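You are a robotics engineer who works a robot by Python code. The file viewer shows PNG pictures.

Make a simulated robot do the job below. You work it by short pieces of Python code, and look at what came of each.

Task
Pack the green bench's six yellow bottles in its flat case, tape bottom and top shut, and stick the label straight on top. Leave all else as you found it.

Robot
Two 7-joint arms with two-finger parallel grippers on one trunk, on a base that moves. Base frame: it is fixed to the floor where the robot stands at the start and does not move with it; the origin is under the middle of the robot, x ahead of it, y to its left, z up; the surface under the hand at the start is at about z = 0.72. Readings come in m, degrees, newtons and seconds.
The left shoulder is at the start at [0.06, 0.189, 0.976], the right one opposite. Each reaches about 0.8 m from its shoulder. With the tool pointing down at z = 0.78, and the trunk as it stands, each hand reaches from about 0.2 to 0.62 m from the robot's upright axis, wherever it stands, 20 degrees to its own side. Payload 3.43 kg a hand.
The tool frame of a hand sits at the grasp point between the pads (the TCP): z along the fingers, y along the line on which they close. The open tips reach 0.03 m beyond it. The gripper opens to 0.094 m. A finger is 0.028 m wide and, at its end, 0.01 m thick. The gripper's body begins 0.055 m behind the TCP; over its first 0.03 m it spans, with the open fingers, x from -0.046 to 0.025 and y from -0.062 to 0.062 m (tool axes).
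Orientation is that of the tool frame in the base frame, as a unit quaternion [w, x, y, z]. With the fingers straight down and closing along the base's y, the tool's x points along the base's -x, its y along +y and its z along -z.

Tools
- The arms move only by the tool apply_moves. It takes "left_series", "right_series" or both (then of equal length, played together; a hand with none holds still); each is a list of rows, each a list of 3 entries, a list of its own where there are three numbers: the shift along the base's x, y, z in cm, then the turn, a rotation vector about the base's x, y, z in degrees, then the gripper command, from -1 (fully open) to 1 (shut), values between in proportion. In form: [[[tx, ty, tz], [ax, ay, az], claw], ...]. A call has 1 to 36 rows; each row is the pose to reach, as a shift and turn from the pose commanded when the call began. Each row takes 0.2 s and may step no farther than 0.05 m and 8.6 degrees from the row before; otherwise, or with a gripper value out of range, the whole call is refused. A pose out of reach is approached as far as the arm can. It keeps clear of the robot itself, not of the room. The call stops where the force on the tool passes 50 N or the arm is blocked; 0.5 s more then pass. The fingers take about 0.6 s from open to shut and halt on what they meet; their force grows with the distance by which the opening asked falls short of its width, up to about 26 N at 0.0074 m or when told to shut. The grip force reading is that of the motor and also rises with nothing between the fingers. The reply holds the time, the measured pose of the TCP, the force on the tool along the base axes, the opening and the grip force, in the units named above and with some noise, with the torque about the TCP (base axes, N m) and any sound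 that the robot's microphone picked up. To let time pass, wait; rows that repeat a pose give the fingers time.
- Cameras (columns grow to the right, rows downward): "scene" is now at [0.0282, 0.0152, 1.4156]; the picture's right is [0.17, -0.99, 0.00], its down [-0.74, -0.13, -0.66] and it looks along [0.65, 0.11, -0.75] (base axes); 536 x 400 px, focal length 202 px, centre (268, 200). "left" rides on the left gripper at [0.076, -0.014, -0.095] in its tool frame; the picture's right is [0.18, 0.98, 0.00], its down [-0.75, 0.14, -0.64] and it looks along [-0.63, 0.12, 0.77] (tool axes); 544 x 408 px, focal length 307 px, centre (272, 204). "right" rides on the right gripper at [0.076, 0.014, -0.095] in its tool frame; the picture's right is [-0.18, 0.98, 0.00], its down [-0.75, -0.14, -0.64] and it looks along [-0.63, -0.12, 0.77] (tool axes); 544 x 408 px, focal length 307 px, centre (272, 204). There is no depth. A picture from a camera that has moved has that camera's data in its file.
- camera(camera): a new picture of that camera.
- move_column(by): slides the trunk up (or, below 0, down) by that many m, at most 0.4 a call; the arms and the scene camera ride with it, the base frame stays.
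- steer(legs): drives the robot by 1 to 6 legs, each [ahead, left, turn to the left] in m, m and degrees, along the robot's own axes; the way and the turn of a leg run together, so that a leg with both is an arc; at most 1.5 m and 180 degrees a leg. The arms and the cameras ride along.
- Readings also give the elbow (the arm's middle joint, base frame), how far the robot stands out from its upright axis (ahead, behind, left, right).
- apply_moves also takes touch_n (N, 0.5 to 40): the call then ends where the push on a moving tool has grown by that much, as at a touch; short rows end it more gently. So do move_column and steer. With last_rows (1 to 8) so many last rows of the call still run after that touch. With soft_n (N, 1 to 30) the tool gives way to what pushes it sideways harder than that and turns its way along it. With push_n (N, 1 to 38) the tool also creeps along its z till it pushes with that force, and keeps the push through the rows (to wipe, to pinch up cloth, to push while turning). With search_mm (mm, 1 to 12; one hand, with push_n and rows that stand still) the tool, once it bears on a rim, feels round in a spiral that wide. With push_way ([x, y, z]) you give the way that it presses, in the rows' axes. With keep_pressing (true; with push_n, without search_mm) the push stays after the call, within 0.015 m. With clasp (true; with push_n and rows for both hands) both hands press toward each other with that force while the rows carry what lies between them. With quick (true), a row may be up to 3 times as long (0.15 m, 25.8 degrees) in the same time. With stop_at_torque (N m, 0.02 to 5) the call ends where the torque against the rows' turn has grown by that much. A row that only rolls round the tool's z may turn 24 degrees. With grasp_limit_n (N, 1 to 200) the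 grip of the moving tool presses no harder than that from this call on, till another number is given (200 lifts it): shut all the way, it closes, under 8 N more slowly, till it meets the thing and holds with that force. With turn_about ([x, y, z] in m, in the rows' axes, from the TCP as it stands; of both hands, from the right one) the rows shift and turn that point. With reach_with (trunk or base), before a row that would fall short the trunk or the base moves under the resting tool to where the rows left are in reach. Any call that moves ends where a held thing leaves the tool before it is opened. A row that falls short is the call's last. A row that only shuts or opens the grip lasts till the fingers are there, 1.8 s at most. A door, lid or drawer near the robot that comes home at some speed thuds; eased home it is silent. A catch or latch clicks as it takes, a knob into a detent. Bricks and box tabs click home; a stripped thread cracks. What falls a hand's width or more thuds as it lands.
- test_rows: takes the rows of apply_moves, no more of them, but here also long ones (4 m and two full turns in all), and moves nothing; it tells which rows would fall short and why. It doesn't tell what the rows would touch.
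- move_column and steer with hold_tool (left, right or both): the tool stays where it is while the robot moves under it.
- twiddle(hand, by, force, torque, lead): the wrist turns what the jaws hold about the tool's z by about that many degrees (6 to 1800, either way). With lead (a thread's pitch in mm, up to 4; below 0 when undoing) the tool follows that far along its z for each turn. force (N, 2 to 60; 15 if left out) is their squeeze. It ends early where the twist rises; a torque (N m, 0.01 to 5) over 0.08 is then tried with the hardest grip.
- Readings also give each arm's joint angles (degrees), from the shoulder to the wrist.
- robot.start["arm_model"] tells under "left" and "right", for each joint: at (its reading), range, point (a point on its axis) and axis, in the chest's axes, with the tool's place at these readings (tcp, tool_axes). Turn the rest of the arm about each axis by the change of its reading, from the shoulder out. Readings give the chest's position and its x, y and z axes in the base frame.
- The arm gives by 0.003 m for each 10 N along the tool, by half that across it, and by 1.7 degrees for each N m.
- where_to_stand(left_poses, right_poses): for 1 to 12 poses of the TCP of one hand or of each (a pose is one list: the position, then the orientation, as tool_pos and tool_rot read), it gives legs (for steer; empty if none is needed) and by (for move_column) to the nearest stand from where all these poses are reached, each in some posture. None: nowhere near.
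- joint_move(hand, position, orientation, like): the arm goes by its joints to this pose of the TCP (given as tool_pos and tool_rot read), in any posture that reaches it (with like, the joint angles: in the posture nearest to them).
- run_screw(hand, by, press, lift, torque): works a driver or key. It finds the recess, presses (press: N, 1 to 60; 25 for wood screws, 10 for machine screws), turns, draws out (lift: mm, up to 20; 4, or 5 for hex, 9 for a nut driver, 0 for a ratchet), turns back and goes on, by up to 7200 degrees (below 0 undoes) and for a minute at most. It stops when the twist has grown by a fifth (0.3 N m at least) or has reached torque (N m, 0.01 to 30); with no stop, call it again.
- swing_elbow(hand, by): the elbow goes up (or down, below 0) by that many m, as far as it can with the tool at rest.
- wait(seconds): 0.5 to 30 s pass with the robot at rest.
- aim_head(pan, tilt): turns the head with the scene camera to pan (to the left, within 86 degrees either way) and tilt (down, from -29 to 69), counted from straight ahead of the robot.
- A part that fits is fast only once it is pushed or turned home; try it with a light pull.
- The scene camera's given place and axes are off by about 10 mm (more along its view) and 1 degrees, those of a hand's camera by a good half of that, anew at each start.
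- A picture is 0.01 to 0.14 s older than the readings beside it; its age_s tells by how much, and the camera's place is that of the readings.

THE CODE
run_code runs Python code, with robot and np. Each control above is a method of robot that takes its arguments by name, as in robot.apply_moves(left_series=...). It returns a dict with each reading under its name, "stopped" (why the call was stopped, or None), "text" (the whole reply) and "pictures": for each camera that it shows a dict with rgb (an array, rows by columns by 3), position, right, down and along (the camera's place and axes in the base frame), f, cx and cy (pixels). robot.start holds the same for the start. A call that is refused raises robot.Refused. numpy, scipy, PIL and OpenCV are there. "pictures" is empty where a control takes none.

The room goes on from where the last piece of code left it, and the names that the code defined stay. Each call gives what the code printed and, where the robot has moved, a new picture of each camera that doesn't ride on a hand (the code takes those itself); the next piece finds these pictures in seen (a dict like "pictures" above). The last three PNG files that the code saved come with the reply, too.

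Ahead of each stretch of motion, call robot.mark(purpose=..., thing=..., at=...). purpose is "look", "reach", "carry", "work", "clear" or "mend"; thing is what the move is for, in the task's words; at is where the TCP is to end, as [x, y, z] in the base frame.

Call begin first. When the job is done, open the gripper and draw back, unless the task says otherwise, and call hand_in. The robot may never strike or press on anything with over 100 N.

Request:
begin()

```text
The code runs in /workdir/runs/start0.
t: 0.0
left_tool_pos: [0.3774, 0.1702, 0.9456]
left_tool_rot: [-0.001, 0.0, 1.0, 0.0]
left_ft_force: [-0.5, 0.2, 0.6]
left_wrist_torque: [0.0, 0.03, 0.0]
left_gripper_width: 0.0941
left_gripper_force: 0.0
left_joint angles: [-3.5, 1.6, 12.6, 111.5, 0.0, 54.4, 3.5]
left_elbow: [0.1361, 0.186, 1.2815]
right_tool_pos: [0.3358, -0.0982, 0.9263]
right_tool_rot: [0.0, 0.0, 1.0, 0.0]
right_ft_force: [-0.1, -0.8, 0.0]
right_wrist_torque: [-0.02, 0.0, -0.03]
right_gripper_width: 0.094
right_gripper_force: 0.1
right_joint angles: [-18.2, -2.1, 14.5, 118.4, 0.0, 49.3, 18.2]
right_elbow: [0.118, -0.1689, 1.2839]
trunk travel left (down, up): [-0.548, 0.442]
robot x, y, heading: [0.0007, 0.0032, 0.0]
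stands out: [0.423, 0.23, 0.258, 0.271]
chest position: [0.0002, -0.0005, 0.9756]
chest axes: [[1.0, 0.0, -0.0008], [0.0, 1.0, -0.0002], [0.0008, 0.0002, 1.0]]
head pan, tilt: [9.7, 48.6]
at 0 s; pictures: scene
```

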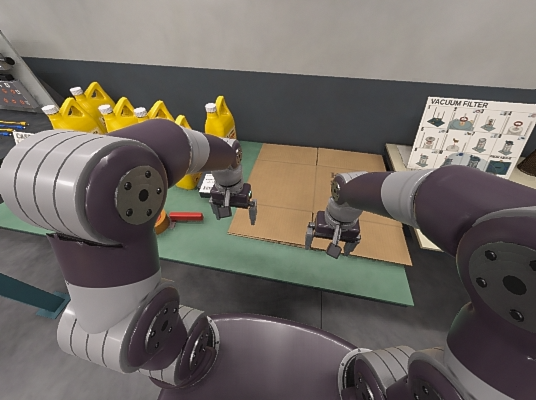

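```python
from PIL import Image
import pickle, os
print(os.getcwd())
print(robot.start.keys())
print(robot.start['arm_model'])
def save(p,name,s=2):
    im=Image.fromarray(p['rgb'])
    im=im.resize((im.width*s,im.height*s),Image.LANCZOS)
    im.save(name)
P={}
for c in ['scene','left','right']:
    r=robot.camera(camera=c)
    p=r['pictures'][c]
    P[c+'0']=p
    print(c,{k:v for k,v in p.items() if k!='rgb'})
    save(p,c+'0.png',3 if c=='scene' else 2)
print(r['text'])
```

```text
/workdir/runs/start0
dict_keys(['stopped', 'text', 't', 'left_tool_pos', 'left_tool_rot', 'left_ft_force', 'left_wrist_torque', 'left_gripper_width', 'left_gripper_force', 'left_joint angles', 'left_elbow', 'right_tool_pos', 'right_tool_rot', 'right_ft_force', 'right_wrist_torque', 'right_gripper_width', 'right_gripper_force', 'right_joint angles', 'right_elbow', 'trunk travel left (down, up)', 'robot x, y, heading', 'stands out', 'chest position', 'chest axes', 'head pan, tilt', 'pictures', 'arm_model'])
{'left': {'at': [-3.46, 1.61, 12.56, 111.47, -0.01, 54.37, 3.46], 'range': [[-129.0, 129.0], [-18.0, 155.0], [-26.0, 95.0], [2.0, 147.0], [-164.0, 164.0], [-115.0, 55.0], [-172.0, 172.0]], 'point': [[0.0593, 0.1887, -0.0995], [0.0592, 0.1887, 0.0005], [0.0635, 0.1884, 0.1592], [0.1357, 0.184, 0.3047], [0.2261, 0.1785, 0.2825], [0.3754, 0.1695, 0.1755], [0.3755, 0.1695, 0.1055]], 'axis': [[-0.0008, -0.0002, 1.0], [0.0604, 0.9982, 0.0002], [0.0604, 0.9982, 0.0002], [0.0604, 0.9982, 0.0002], [-0.8117, 0.049, 0.582], [0.0605, 0.9982, 0.0003], [-0.0007, -0.0002, 1.0]], 'slides': [False, False, False, False, False, False, False], 'tcp': [0.3756, 0.1695, -0.0295], 'tool_axes': [[-1.0, 0.0001, -0.0007], [0.0001, 1.0, 0.0002], [0.0007, 0.0002, -1.0]]}, 'right': {'at': [-18.22, -2.13, 14.52, 118.36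, -0.01, 49.26, 18.23], 'range': [[-129.0, 129.0], [-18.0, 155.0], [-26.0, 95.0], [2.0, 147.0], [-164.0, 164.0], [-115.0, 55.0], [-172.0, 172.0]], 'point': [[0.0593, -0.189, -0.0996], [0.0592, -0.189, 0.0004], [0.0534, -0.1909, 0.1591], [0.1178, -0.1696, 0.3067], [0.2017, -0.142, 0.2766], [0.3341, -0.0985, 0.1567], [0.3342, -0.0984, 0.0867]], 'axis': [[0.0008, 0.0002, -1.0], [-0.3127, 0.9498, -0.0001], [-0.3127, 0.9498, -0.0001], [-0.3127, 0.9498, -0.0001], [0.7201, 0.237, -0.6521], [-0.3128, 0.9498, -0.0002], [0.0007, 0.0, -1.0]], 'slides': [False, False, False, False, False, False, False], 'tcp': [0.3343, -0.0984, -0.0483], 'tool_axes': [[-1.0, 0.0, -0.0007], [0.0, 1.0, 0.0], [0.0007, 0.0, -1.0]]}}
scene {'position': array([0.0282, 0.0152, 1.4156]), 'right': array([ 0.1692, -0.9856,  0.    ]), 'down': array([-0.7399, -0.127 , -0.6607]), 'along': array([ 0.6511,  0.1118, -0.7507]), 'f': 202.3, 'cx': 268.0, 'cy': 200.0, 'age_s': 0.052}
left {'position': array([0.3008, 0.1553, 1.0416]), 'right': array([-0.185 ,  0.9827,  0.0016]), 'down': array([0.7555, 0.1413, 0.6398]), 'along': array([ 0.6285,  0.1196, -0.7686]), 'f': 306.7, 'cx': 272.0, 'cy': 204.0, 'age_s': 0.035}
right {'position': array([ 0.2596, -0.0846,  1.0213]), 'right': array([ 0.1843,  0.9829, -0.0013]), 'down': array([ 0.7539, -0.1405,  0.6418]), 'along': array([ 0.6306, -0.1193, -0.7669]), 'f': 306.7, 'cx': 272.0, 'cy': 204.0, 'age_s': 0.043}
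taken
at 0 s; pictures: scene0.png, left0.png, right0.png
```

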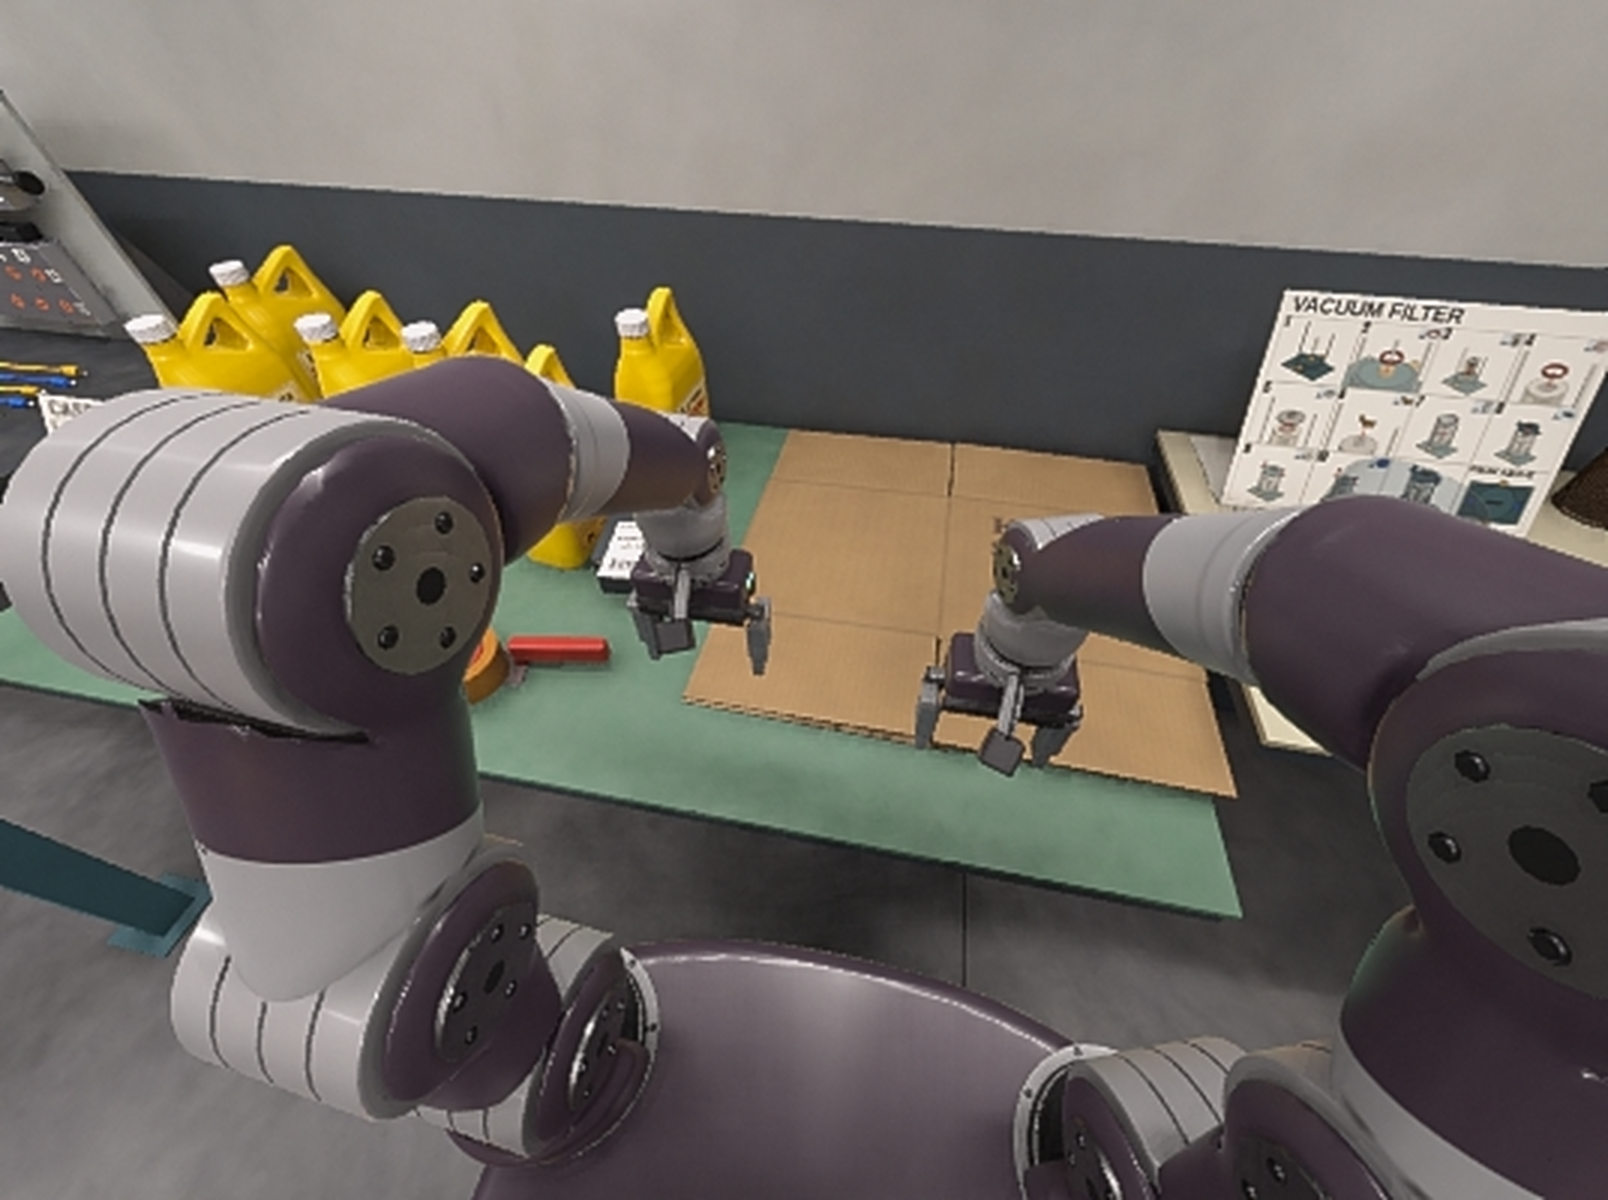

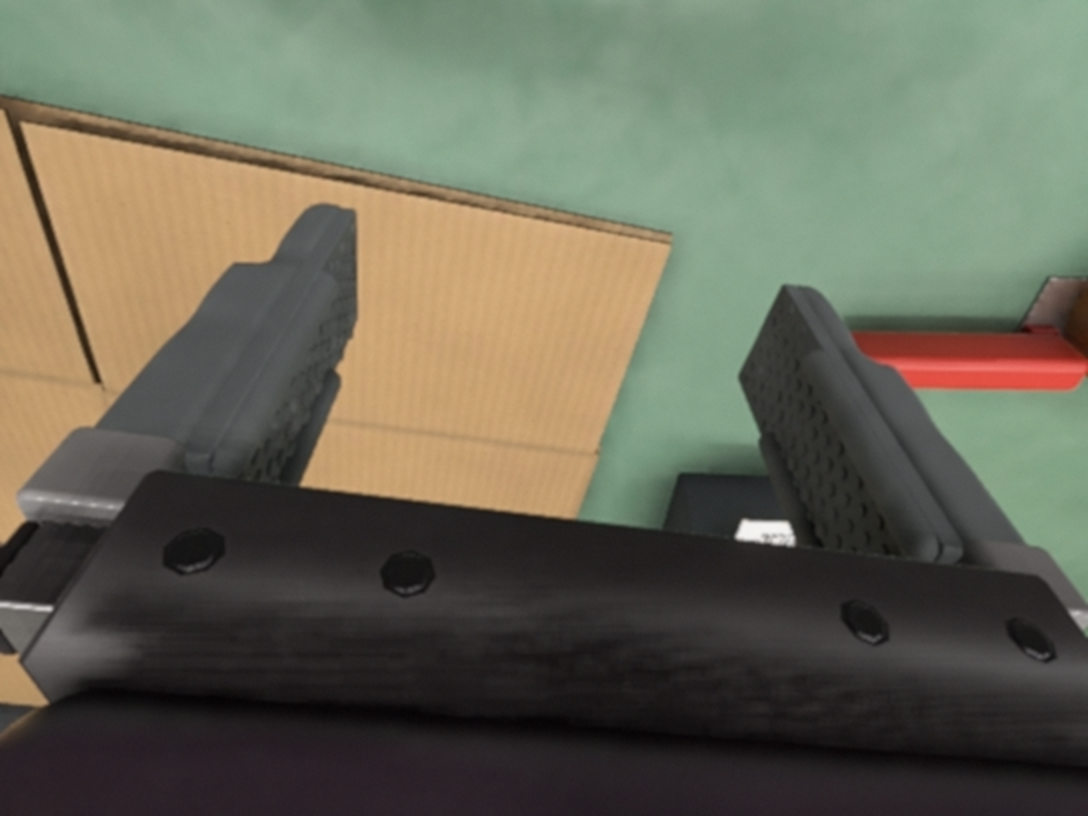

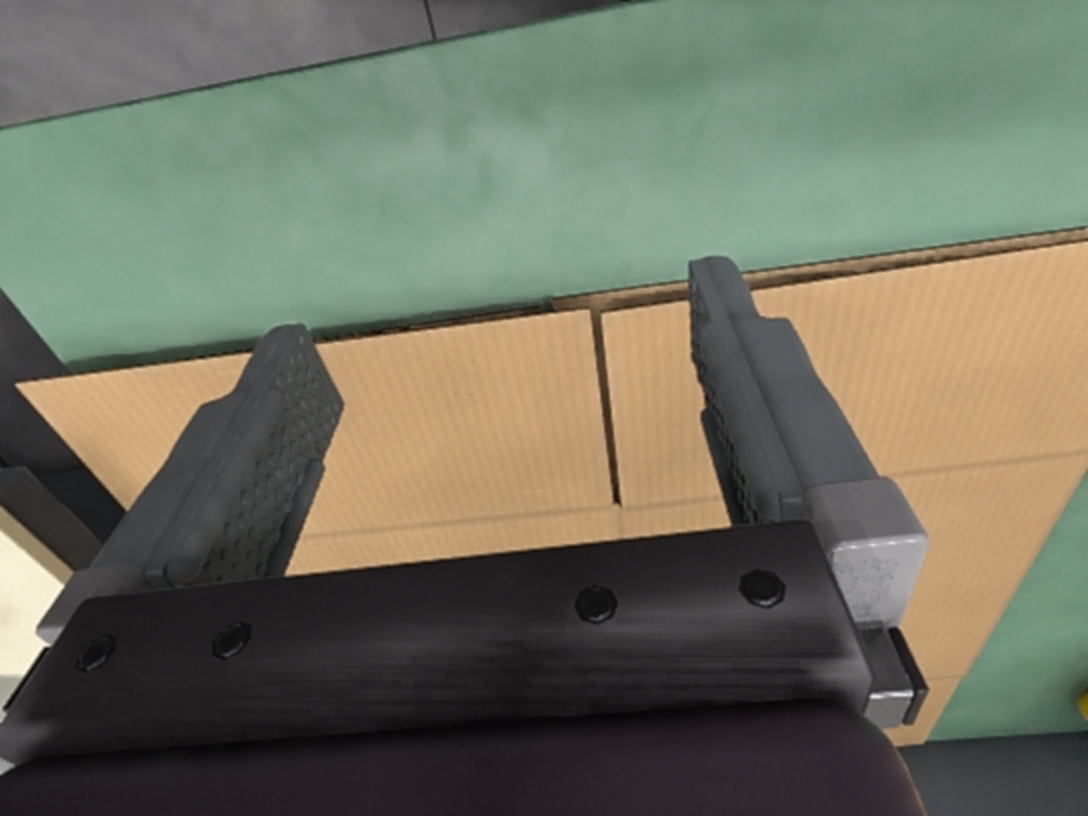

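```python
from scipy.spatial.transform import Rotation as Rot
def ray(p,u,v):
    d=p['along']+p['right']*(u-p['cx'])/p['f']+p['down']*(v-p['cy'])/p['f']
    return d/np.linalg.norm(d)
def onz(p,u,v,z=0.72):
    d=ray(p,u,v); t=(z-p['position'][2])/d[2]; return p['position']+t*d
def proj(p,X):
    d=np.array(X,float)-p['position']; a=d@p['along']
    return np.array([p['cx']+p['f']*(d@p['right'])/a, p['cy']+p['f']*(d@p['down'])/a])
def tri(*obs):
    A=np.zeros((3,3));b=np.zeros(3)
    for p,u,v in obs:
        d=ray(p,u,v);M=np.eye(3)-np.outer(d,d);A+=M;b+=M@p['position']
    X=np.linalg.solve(A,b)
    return X,[np.round(proj(p,X)-[u,v],1) for p,u,v in obs]
np.set_printoptions(precision=4,suppress=True)
s=P['scene0']
for n,(u,v) in dict(nl=(683,700),nr=(1236,797),fl=(789,430),fr=(1147,465),slotn=(937,640),slotf=(951,495),c1=(708,623),c2=(770,480),tnr=(1241,915),tn=(480,772),tn2=(0,680),tf=(715,423),hand=(607,650),hand2=(510,648)).items():
    print(n,onz(s,u/3,v/3,0.725))
robot.mark(purpose="look",thing="green bench",at=[0.377,0.17,0.946])
r=robot.aim_head(pan=45,tilt=40)
print(r['text'])
```

```text
nl [0.4263 0.2461 0.725 ]
nr [ 0.4084 -0.4363  0.725 ]
fl [1.0711 0.2249 0.725 ]
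fr [ 1.0706 -0.4618  0.725 ]
slotn [ 0.5842 -0.0827  0.725 ]
slotf [ 0.9181 -0.0987  0.725 ]
c1 [0.5591 0.2492 0.725 ]
c2 [0.9058 0.2292 0.725 ]
tnr [ 0.2738 -0.404   0.725 ]
tn [0.2867 0.4584 0.725 ]
tn2 [0.2997 1.1699 0.725 ]
tf [1.0704 0.3783 0.725 ]
hand [0.4873 0.3765 0.725 ]
hand2 [0.4674 0.5134 0.725 ]
t: 1.4
left_tool_pos: [0.3772, 0.1702, 0.9459]
left_tool_rot: [-0.001, 0.0, 1.0, 0.0]
left_ft_force: [0.4, -0.1, -0.2]
left_wrist_torque: [-0.01, 0.03, 0.02]
left_gripper_width: 0.0941
left_gripper_force: 0.0
left_joint angles: [-3.5, 1.6, 12.5, 111.5, 0.0, 54.5, 3.5]
left_elbow: [0.1361, 0.186, 1.2815]
right_tool_pos: [0.3356, -0.0982, 0.9266]
right_tool_rot: [0.0, 0.0, 1.0, 0.0]
right_ft_force: [0.1, 0.1, 0.4]
right_wrist_torque: [0.0, -0.01, -0.01]
right_gripper_width: 0.094
right_gripper_force: 0.0
right_joint angles: [-18.2, -2.2, 14.5, 118.3, 0.0, 49.4, 18.2]
right_elbow: [0.118, -0.1689, 1.2839]
trunk travel left (down, up): [-0.548, 0.442]
robot x, y, heading: [0.0007, 0.0032, 0.0]
stands out: [0.423, 0.23, 0.258, 0.271]
chest position: [0.0002, -0.0005, 0.9756]
chest axes: [[1.0, 0.0, -0.0008], [0.0, 1.0, -0.0002], [0.0008, 0.0002, 1.0]]
head pan, tilt: [45.0, 40.0]
at 1 s; pictures: scene
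```

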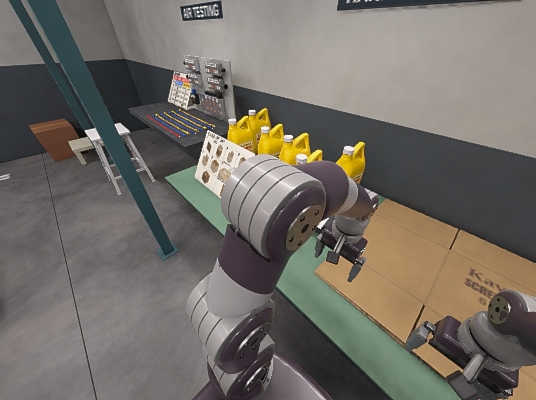

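```python
P['s1']=seen['scene']
print({k:v for k,v in seen['scene'].items() if k!='rgb'})
def crop(p,box,name,s=6):
    im=Image.fromarray(p['rgb']).crop(box)
    im=im.resize((im.width*s,im.height*s),Image.LANCZOS); im.save(name)
crop(P['s1'],(150,90,400,260),'a.png',6)
crop(P['s1'],(300,150,536,400),'b.png',5)
s=P['s1']
for n,(u,v) in dict(tl=(166,177),sheetbl=(196,178),sheetbr=(222,197),post=(168,255)).items():
    print(n,onz(s,u,v,0.72 if n!='post' else 0))
```

```text
{'position': array([0.0095, 0.0686, 1.4296]), 'right': array([ 0.7072, -0.707 , -0.0005]), 'down': array([-0.4546, -0.4543, -0.7661]), 'along': array([ 0.5414,  0.542 , -0.6427]), 'f': 202.3, 'cx': 268.0, 'cy': 200.0, 'age_s': 0.036}
tl [0.3117 1.2826 0.72  ]
sheetbl [0.4398 1.1384 0.72  ]
sheetbr [0.4449 0.8662 0.72  ]
post [0.1241 1.3591 0.    ]
at 1 s; pictures: a.png, b.png
```

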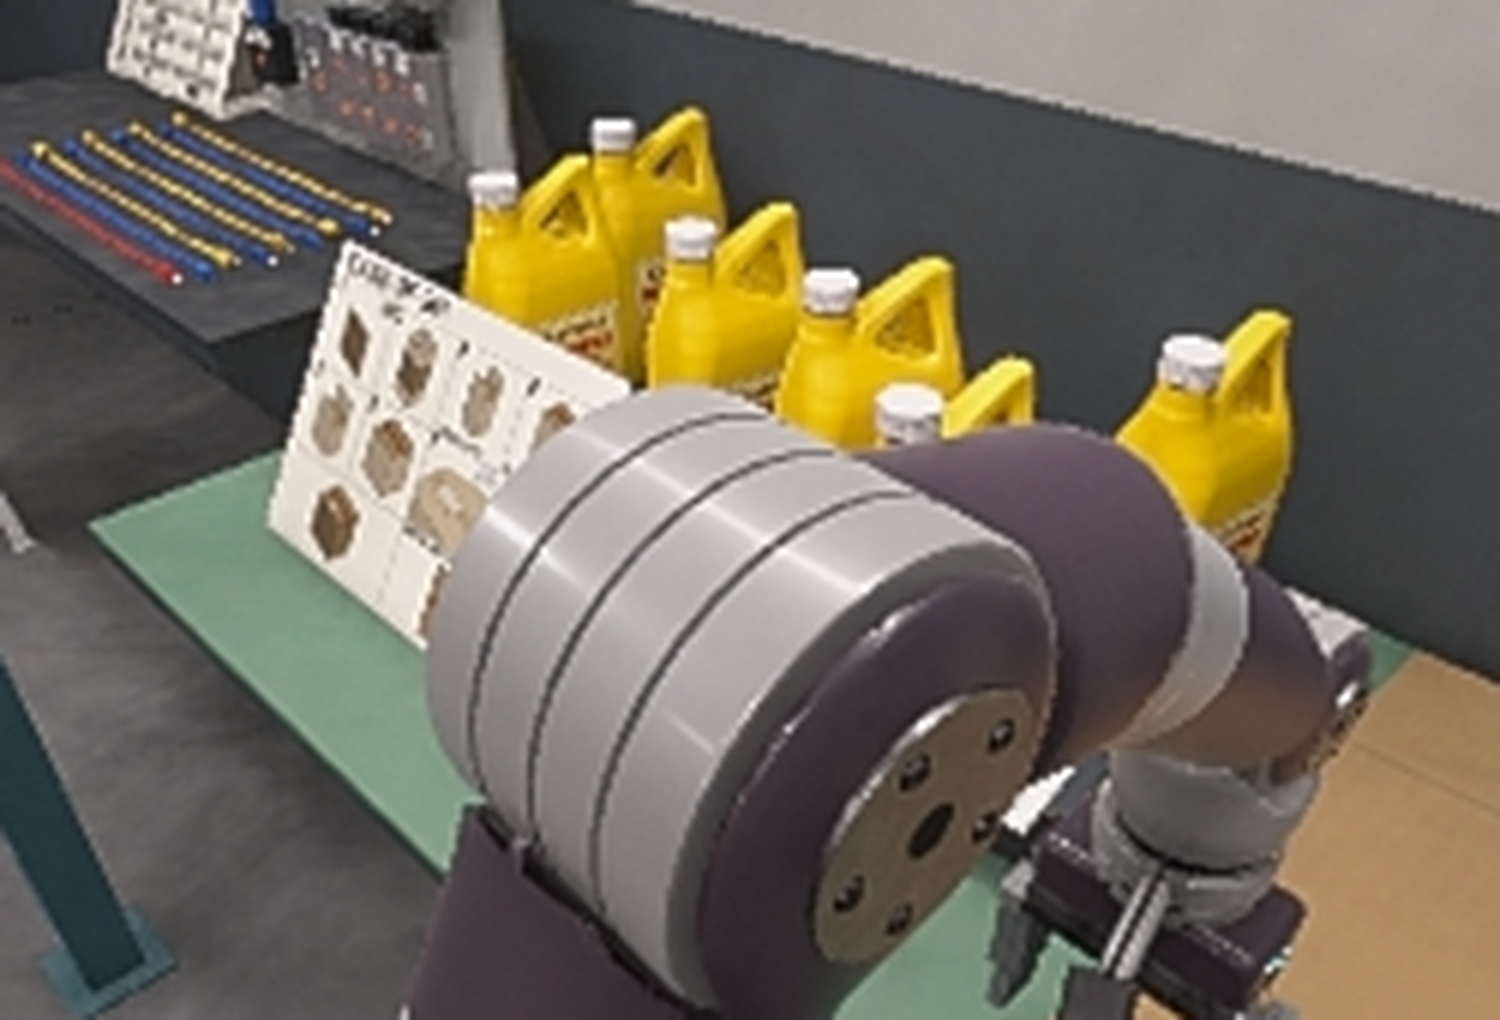

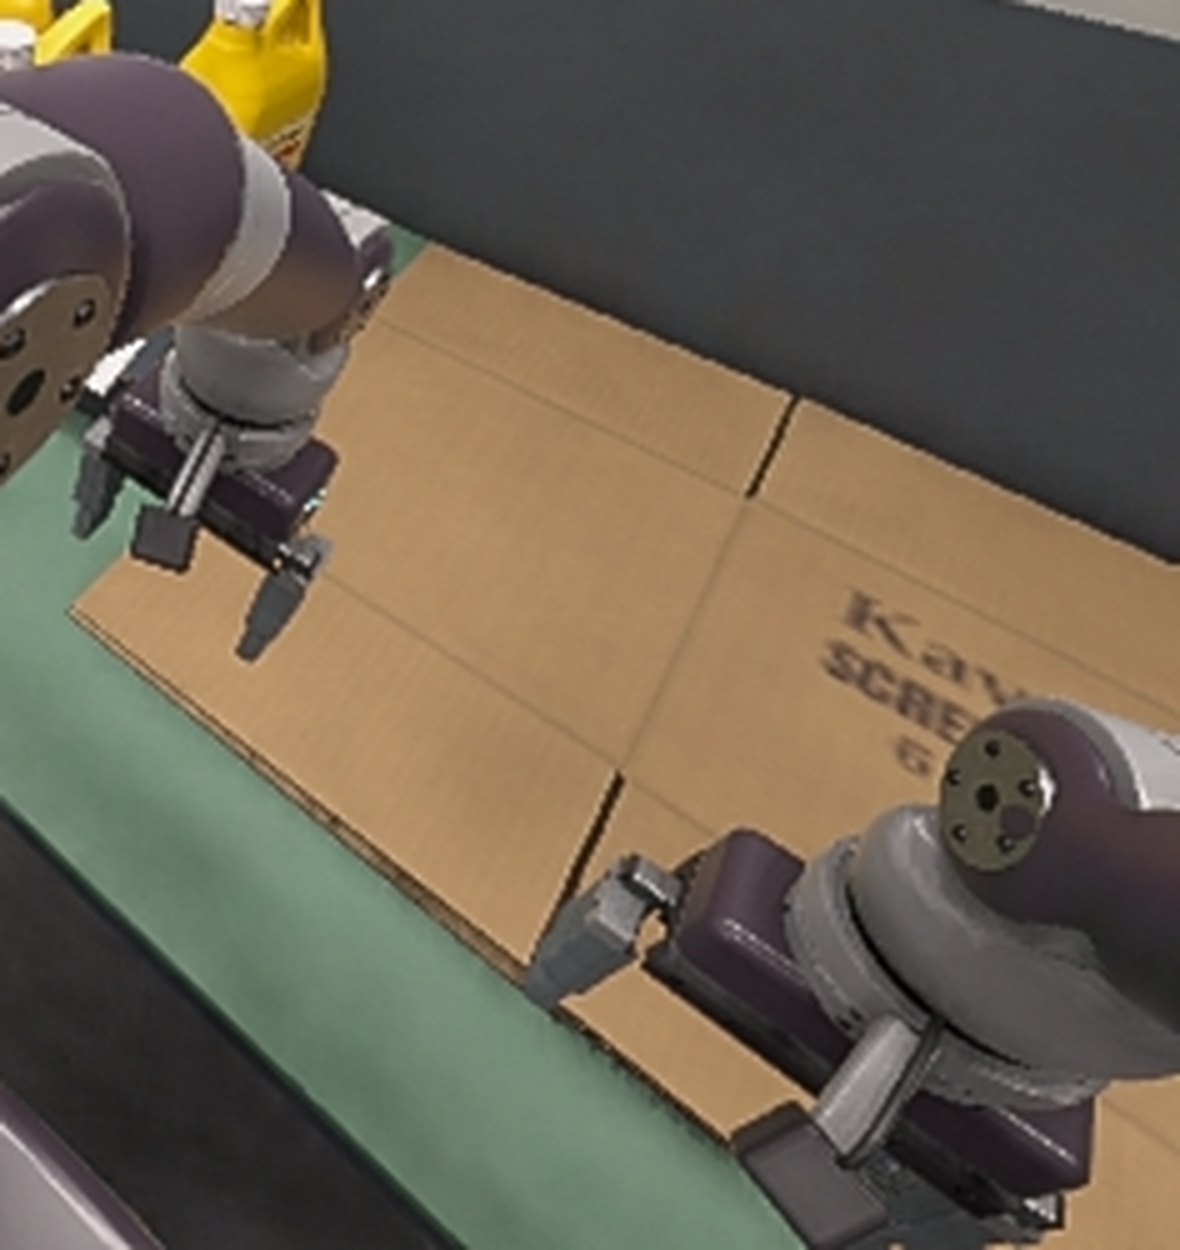

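```python
def onplane(p,u,v,n,c):
    n=np.array(n,float); d=ray(p,u,v); t=(c-n@p['position'])/(n@d); return p['position']+t*d
print('sheet TL',onplane(P['s1'],207.3,130.3,[0,1,0],1.14), onplane(P['scene0'],14,131.5,[0,1,0],1.14))
def q2R(q): return Rot.from_quat([q[1],q[2],q[3],q[0]])
def R2q(R):
    q=R.as_quat(); return [q[3],q[0],q[1],q[2]]
def mkR(z,y=None,x=None):
    z=np.array(z,float); z/=np.linalg.norm(z)
    if y is not None:
        y=np.array(y,float); y-=z*(y@z); y/=np.linalg.norm(y); x=np.cross(y,z)
    else:
        x=np.array(x,float); x-=z*(x@z); x/=np.linalg.norm(x); y=np.cross(z,x)
    return Rot.from_matrix(np.c_[x,y,z])
LAST=dict(r)
GRIP={'left':-1.0,'right':-1.0}
def upd(r):
    global LAST
    if 'left_tool_pos' in r: LAST=dict(r)
    return r
def pose(h): return np.array(LAST[h+'_tool_pos'],float), q2R(LAST[h+'_tool_rot'])
def g_of(w): return float(np.clip(1-2*w/0.094,-1,1))
from scipy.spatial.transform import Slerp
def dense(p0,R0,g0,wps,blend=0.03,N=60):
    # wps: list of (pos,R,grip) ; None keeps
    ps=[np.array(p0,float)];Rs=[R0];gs=[g0]
    for w in wps:
        ps.append(ps[-1] if w[0] is None else np.array(w[0],float)); Rs.append(Rs[-1] if w[1] is None else w[1]); gs.append(gs[-1] if (len(w)<3 or w[2] is None) else w[2])
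    return ps,Rs,gs
def seglen(ps,Rs,vs,ws):
    return [max(np.linalg.norm(ps[i+1]-ps[i])/vs, np.degrees((Rs[i+1]*Rs[i].inv()).magnitude())/ws,1e-3) for i in range(len(ps)-1)]
def sample(ps,Rs,gs,L,n,ease=True):
    T=np.r_[0,np.cumsum(L)]; out=[]
    sl=Slerp(T,Rot.concatenate(Rs))
    for k in range(1,n+1):
        s=k/n
        if ease and n>=4: s=0.7*s+0.3*(0.5-0.5*np.cos(np.pi*s))
        t=min(s*T[-1],T[-1])
        p=np.array([np.interp(t,T,[q[j] for q in ps]) for j in range(3)])
        out.append((p,sl(t),float(np.interp(t,T,gs))))
    return out
def torows(p0,R0,samples):
    return [[list(map(float,(p-p0)*100)),list(map(float,(R*R0.inv()).as_rotvec(degrees=True))),float(np.clip(g,-1,1))] for p,R,g in samples]
def plan(left=None,right=None,vs=0.04,ws=7.0,hold=0,n=None,sync=True,base=None):
    D={}
    for h,w in (('left',left),('right',right)):
        if w is None: continue
        p0,R0=pose(h) if (base is None or h not in base) else base[h]
        ps,Rs,gs=dense(p0,R0,GRIP[h],w); D[h]=[ps,Rs,gs,seglen(ps,Rs,vs,ws)]
    if len(D)==2 and sync and len(D['left'][3])==len(D['right'][3]):
        L=np.maximum(D['left'][3],D['right'][3]); D['left'][3]=L; D['right'][3]=L
    if n is None: n=max(1,int(np.ceil(max(sum(d[3]) for d in D.values())-1e-6)))
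    out={}
    for h,d in D.items():
        S=sample(*d,n); S+= [S[-1]]*hold
        out[h+'_series']=torows(d[0][0],d[1][0],S)
    return out
def brief(r,hs=('left','right')):
    print('t',r.get('t'),'stopped:',r.get('stopped'))
    for h in hs:
        R=q2R(r[h+'_tool_rot']).as_matrix()
        print(h,'pos',np.array(r[h+'_tool_pos']),'z',R[:,2].round(3),'y',R[:,1].round(3),'F',r[h+'_ft_force'],'T',r[h+'_wrist_torque'],'w',r[h+'_gripper_width'],'gf',r[h+'_gripper_force'],'q',r[h+'_joint angles'])
    known=('t:','left_','right_','trunk travel','stands out','chest axes','head pan')
    for l in r['text'].split('\n'):
        if not l.startswith(known): print('  |',l)
def go(left=None,right=None,vs=0.04,ws=7.0,hold=0,n=None,sync=True,quiet=False,base=None,**kw):
    rows=plan(left,right,vs,ws,hold,n,sync,base)
    r=upd(robot.apply_moves(**rows,**kw))
    for h in ('left','right'):
        if h+'_series' in rows: GRIP[h]=rows[h+'_series'][-1][2]
    if not quiet: brief(r,[h for h in ('left','right') if h+'_series' in rows])
    return r
def test(left=None,right=None,vs=0.04,ws=7.0,n=None,sync=True):
    rows=plan(left,right,vs,ws,0,n,sync)
    nn=len(list(rows.values())[0])
    if nn>36: rows=plan(left,right,vs,ws,0,36,sync)
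    r=robot.test_rows(**rows); print(nn,'rows:',r['text']); return r
def snap(c,name,s=2,rot=False):
    p=robot.camera(camera=c)['pictures'][c]; P[name]=p
    im=Image.fromarray(p['rgb']); im=im.resize((im.width*s,im.height*s),Image.LANCZOS)
    if rot: im=im.rotate(180)
    im.save(name+'.png'); return p
CAM={'left':(np.array([0.076,-0.014,-0.095]),np.array([0.185,0.983,0]),np.array([-0.755,0.141,-0.64]),np.array([-0.629,0.12,0.768])),
     'right':(np.array([0.076,0.014,-0.095]),np.array([-0.185,0.983,0]),np.array([-0.755,-0.141,-0.64]),np.array([-0.629,-0.12,0.768]))}
def vcam(h,p,R):
    c=CAM[h]; return dict(position=np.array(p)+R.apply(c[0]),right=R.apply(c[1]),down=R.apply(c[2]),along=R.apply(c[3]),f=306.7,cx=272.,cy=204.)
Rdown=mkR([0,0,-1],y=[0,1,0])
sheet=[(0.44,1.14,0.72),(0.44,0.84,0.72),(0.51,1.14,0.94),(0.51,0.84,0.94)]
for yaw,pit,pp in [(30,42,(0.25,0.8,0.87)),(35,42,(0.27,0.82,0.88)),(30,38,(0.25,0.82,0.9))]:
    R=Rot.from_euler('z',yaw,degrees=True)*Rot.from_euler('y',-pit,degrees=True)*Rdown
    vc=vcam('left',pp,R); print(vc['position'],[proj(vc,s).round() for s in sheet])
    test(left=[((0.36,0.45,0.97),Rdown),(pp,R)])
```

```text
sheet TL [0.5811 1.14   0.9842] [0.585  1.14   0.9899]
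[0.153  0.7279 0.8897] [array([376., 157.]), array([208.,  76.]), array([330., 288.]), array([149., 282.])]
17 rows: left hand would fall short: row 4, 5, 6, 7, 8 (row 4: joint 6 at its end (1 is at the shoulder); short by 0.01 m and 0.0 degrees; another posture of the arm reaches the last pose; with reach_with the robot looks for a place from which the rows are in reach)
[0.1797 0.7397 0.8997] [array([359., 145.]), array([185.,  43.]), array([310., 281.]), array([115., 273.])]
17 rows: left hand would fall short: row 4, 5, 6, 7, 8 (row 4: joint 6 at its end (1 is at the shoulder); short by 0.01 m and 0.0 degrees; another posture of the arm reaches the last pose; with reach_with the robot looks for a place from which the rows are in reach)
[0.1545 0.7487 0.9281] [array([366., 152.]), array([194.,  59.]), array([323., 286.]), array([132., 268.])]
17 rows: left hand would fall short: row 4, 5, 6, 7, 8 (row 4: joint 6 at its end (1 is at the shoulder); short by 0.011 m and 0.0 degrees; another posture of the arm reaches the last pose; with reach_with the robot looks for a place from which the rows are in reach)
at 1 s; pictures: scene
```

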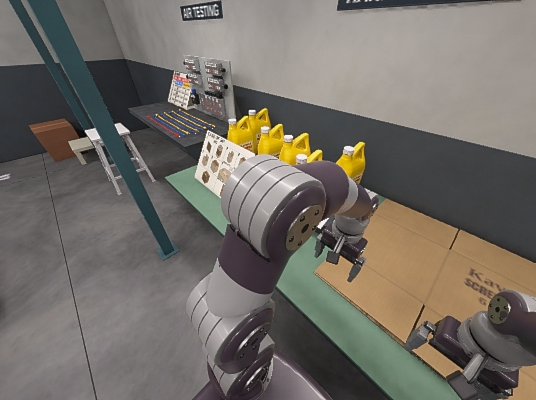

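```python
AM=robot.start['arm_model']
def fk(h,q,full=False):
    m=AM[h]; R=np.eye(3); t=np.zeros(3); pts=[];axs=[]
    for i in range(7):
        a=np.array(m['axis'][i]); a=a/np.linalg.norm(a); p=np.array(m['point'][i])
        pts.append(R@p+t); axs.append(R@a)
        th=np.radians(q[i]-m['at'][i]); K=np.array([[0,-a[2],a[1]],[a[2],0,-a[0]],[-a[1],a[0],0]])
        Ri=np.eye(3)+np.sin(th)*K+(1-np.cos(th))*K@K
        t=t+R@(p-Ri@p); R=R@Ri
    tcp=R@np.array(m['tcp'])+t; Rt=R@np.array(m['tool_axes']).T
    return (tcp,Rt,np.array(pts),np.array(axs)) if full else (tcp,Rt)
def chest():
    return np.array(LAST['chest position']),np.array(LAST['chest axes']).T
def ik(h,p,R,q0=None,ch=None,iters=150,margin=1.0):
    c,A=chest() if ch is None else ch
    pt=A.T@(np.array(p)-c); Rt=A.T@R.as_matrix()
    q=np.array(LAST[h+'_joint angles'] if q0 is None else q0,float)
    lo,hi=np.array(AM[h]['range']).T; lo=lo+margin;hi=hi-margin
    q=np.clip(q,lo,hi)
    for it in range(iters):
        t,Rc,pts,axs=fk(h,q,True)
        e=np.r_[pt-t,0.25*Rot.from_matrix(Rt@Rc.T).as_rotvec()]
        if np.linalg.norm(e)<2e-4: break
        J=np.vstack([np.cross(axs,t-pts).T,0.25*axs.T])
        free=np.ones(7,bool)
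        for _ in range(3):
            Jf=J*free
            dq=Jf.T@np.linalg.solve(Jf@Jf.T+4e-4*np.eye(6),e)
            bad=((q<=lo+1e-6)&(dq<0))|((q>=hi-1e-6)&(dq>0))
            if not bad.any(): break
            free&=~bad
        dq=np.degrees(dq); dq*=min(1,12/max(abs(dq).max(),1e-9))
        q=np.clip(q+dq,lo,hi)
    return q,np.linalg.norm(e[:3]),np.degrees(np.linalg.norm(e[3:])/0.25)
for h in ('left','right'):
    t,R=fk(h,LAST[h+'_joint angles']); c,A=chest(); print(A@t+c,LAST[h+'_tool_pos'])
sheet=np.array([(0.44,1.14,0.72),(0.44,0.72,0.72),(0.58,1.14,0.985),(0.58,0.72,0.985)])
for yaw,pit,pp in [(20,40,(0.27,0.78,0.95)),(25,42,(0.27,0.8,0.95)),(15,42,(0.25,0.76,0.95)),(10,42,(0.24,0.74,0.95)),(25,42,(0.3,0.82,0.93))]:
    R=Rot.from_euler('z',yaw,degrees=True)*Rot.from_euler('y',-pit,degrees=True)*Rdown
    vc=vcam('left',pp,R); print(vc['position'],[proj(vc,s).round() for s in sheet],ik('left',pp,R))
R1=Rot.from_euler('z',10,degrees=True)*Rot.from_euler('y',-15,degrees=True)*Rdown
print(ik('left',(0.38,0.47,0.94),R1))
```

```text
[0.3753 0.1688 0.946 ] [0.3772, 0.1702, 0.9459]
[ 0.3345 -0.099   0.9277] [0.3356, -0.0982, 0.9266]
[0.1627 0.726  0.9739] [array([442., 114.]), array([159., -30.]), array([364., 279.]), array([100., 251.])] (array([ 80.4121,  56.7555, -12.3181,  63.8498,  42.1841,  54.    ,
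       -79.4876]), np.float64(0.008027477154063224), np.float64(3.2281788116709396))
[0.1671 0.7366 0.9697] [array([413., 105.]), array([117., -72.]), array([333., 267.]), array([ 54., 238.])] (array([ 80.7906,  60.2958, -12.3181,  57.2594,  42.1543,  54.    ,
       -74.285 ]), np.float64(0.005458949755265287), np.float64(2.0819049176573086))
[0.1377 0.7154 0.9697] [array([468., 110.]), array([193.,  -6.]), array([390., 274.]), array([144., 247.])] (array([ 82.9025,  52.7231, -12.3181,  72.9743,  47.4992,  54.    ,
       -90.9911]), np.float64(0.009837988640965205), np.float64(4.309678354675612))
[0.1242 0.7054 0.9697] [array([501., 110.]), array([225.,  16.]), array([421., 278.]), array([182., 251.])] (array([ 83.7474,  49.4115, -12.3181,  79.7435,  48.9466,  54.    ,
       -98.2647]), np.float64(0.01305132775768743), np.float64(5.8843080461346915))
[0.1971 0.7566 0.9497] [array([423., 106.]), array([  85., -100.]), array([336., 280.]), array([ 22., 257.])] (array([ 78.1402,  67.6029, -12.3181,  46.7809,  40.1996,  54.    ,
       -69.5071]), np.float64(0.008423752406622458), np.float64(2.802813317760929))
(array([ 45.4621,  13.6486,  12.1341,  97.6838,  12.2771,  44.8831,
       -43.2964]), np.float64(2.536537479774067e-05), np.float64(0.00707274061163988))
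at 1 s; pictures: none, as the robot has not moved
```

```python
res=[]
for yaw in (20,25,30,35,40):
  for pit in (38,44,50):
    for pp in [(x,y,z) for x in (0.24,0.3) for y in (0.7,0.75,0.8) for z in (0.89,0.93)]:
        R=Rot.from_euler('z',yaw,degrees=True)*Rot.from_euler('y',-pit,degrees=True)*Rdown
        q,e,er=ik('left',pp,R,q0=[75,45,0,70,35,50,-60],iters=40)
        if e<1e-3 and er<0.3:
            vc=vcam('left',pp,R); pr=np.array([proj(vc,s) for s in sheet])
            res.append((abs(pr[:,1].min()-0)+abs(pr[:,1].max()-230),yaw,pit,pp,pr.round().tolist(),q.round()))
res.sort(key=lambda a:a[0])
for a in res[:12]: print(a)
```

```text
(np.float64(28.842458193089982), 20, 50, (0.24, 0.7, 0.93), [[473.0, 105.0], [230.0, -9.0], [384.0, 249.0], [171.0, 231.0]], array([  86.,   34.,   10.,   84.,   65.,   50., -109.]))
(np.float64(29.571565641676585), 40, 50, (0.24, 0.7, 0.89), [[365.0, 129.0], [153.0, -3.0], [289.0, 252.0], [67.0, 256.0]], array([  82.,   25.,   23.,   90.,   89.,   31., -119.]))
(np.float64(31.89180421076844), 25, 50, (0.24, 0.7, 0.93), [[443.0, 107.0], [213.0, -17.0], [360.0, 245.0], [149.0, 229.0]], array([  85.,   31.,   11.,   87.,   69.,   45., -109.]))
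(np.float64(32.840695973820715), 35, 50, (0.24, 0.7, 0.89), [[389.0, 130.0], [172.0, 7.0], [311.0, 256.0], [95.0, 256.0]], array([  83.,   28.,   20.,   89.,   84.,   35., -118.]))
(np.float64(33.862009079692825), 35, 44, (0.24, 0.7, 0.93), [[383.0, 135.0], [179.0, -0.0], [311.0, 264.0], [93.0, 249.0]], array([ 82.,  28.,  10.,  90.,  62.,  35., -94.]))
(np.float64(34.89075917877372), 25, 50, (0.24, 0.75, 0.89), [[423.0, 122.0], [155.0, -1.0], [340.0, 264.0], [103.0, 256.0]], array([  86.,   45.,    9.,   74.,   67.,   47., -106.]))
(np.float64(36.605958477970574), 30, 50, (0.24, 0.7, 0.93), [[417.0, 108.0], [196.0, -25.0], [336.0, 241.0], [125.0, 227.0]], array([  84.,   29.,   13.,   89.,   72.,   41., -109.]))
(np.float64(41.39353116829233), 40, 44, (0.24, 0.7, 0.93), [[361.0, 135.0], [162.0, -11.0], [289.0, 261.0], [65.0, 247.0]], array([ 80.,  26.,  12.,  91.,  64.,  30., -92.]))
(np.float64(42.39080223706091), 30, 50, (0.24, 0.75, 0.89), [[398.0, 122.0], [135.0, -13.0], [317.0, 260.0], [76.0, 256.0]], array([  85.,   42.,   11.,   76.,   70.,   42., -107.]))
(np.float64(43.087811651535816), 35, 50, (0.24, 0.7, 0.93), [[392.0, 109.0], [178.0, -35.0], [314.0, 238.0], [100.0, 225.0]], array([  83.,   26.,   15.,   91.,   76.,   36., -109.]))
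(np.float64(44.61959166432143), 20, 44, (0.24, 0.75, 0.93), [[442.0, 121.0], [181.0, 2.0], [364.0, 273.0], [127.0, 252.0]], array([ 85.,  51.,  -7.,  73.,  51.,  54., -93.]))
(np.float64(45.279403441740044), 30, 50, (0.24, 0.7, 0.89), [[414.0, 130.0], [190.0, 15.0], [334.0, 260.0], [121.0, 257.0]], array([  84.,   31.,   17.,   88.,   79.,   39., -117.]))
at 1 s; pictures: none, as the robot has not moved
```

```python
def YP(yaw,pit): return Rot.from_euler('z',yaw,degrees=True)*Rot.from_euler('y',-pit,degrees=True)*Rdown
R1=YP(8,12); R2=YP(25,48)
test(left=[((0.37,0.5,0.925),R1),((0.26,0.73,0.91),R2)])
robot.mark(purpose="look",thing="tape gun, label and the case's instruction sheet",at=[0.26,0.73,0.91])
go(left=[((0.37,0.5,0.925),R1)])
snap('left','l1',rot=True)
snap('scene','s2',3)
go(left=[((0.26,0.73,0.91),R2)])
snap('left','l2',3,rot=True)
```

```text
15 rows: every row is in reach
t 3.7 stopped: None
left pos [0.3705 0.5008 0.9225] z [ 0.206  0.024 -0.978] y [-0.138  0.99  -0.004] F [0.3, 0.2, -1.1] T [0.0, -0.04, 0.05] w 0.0941 gf 0.0 q [48.9, 18.2, 12.7, 92.7, 10.8, 47.9, -47.7]
  | left joints allow a turn about the tool's z of: [120.0, -220.0]
  | robot x, y, heading: [0.0007, 0.0032, 0.0]
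  | chest position: [0.0016, -0.0002, 0.9761]
t 6.2 stopped: None
left pos [0.2591 0.7291 0.9119] z [ 0.672  0.319 -0.668] y [-0.424  0.906  0.006] F [1.1, -0.4, -0.2] T [0.01, -0.02, 0.01] w 0.0941 gf 0.0 q [82.7, 33.4, 19.8, 71.6, 63.1, 44.7, -101.1]
  | left joints allow a turn about the tool's z of: [80.0, -270.0]
  | robot x, y, heading: [0.0007, 0.0032, 0.0]
  | chest position: [0.0011, 0.0001, 0.9761]
at 6 s; pictures: scene, l1.png, s2.png, l2.png
```

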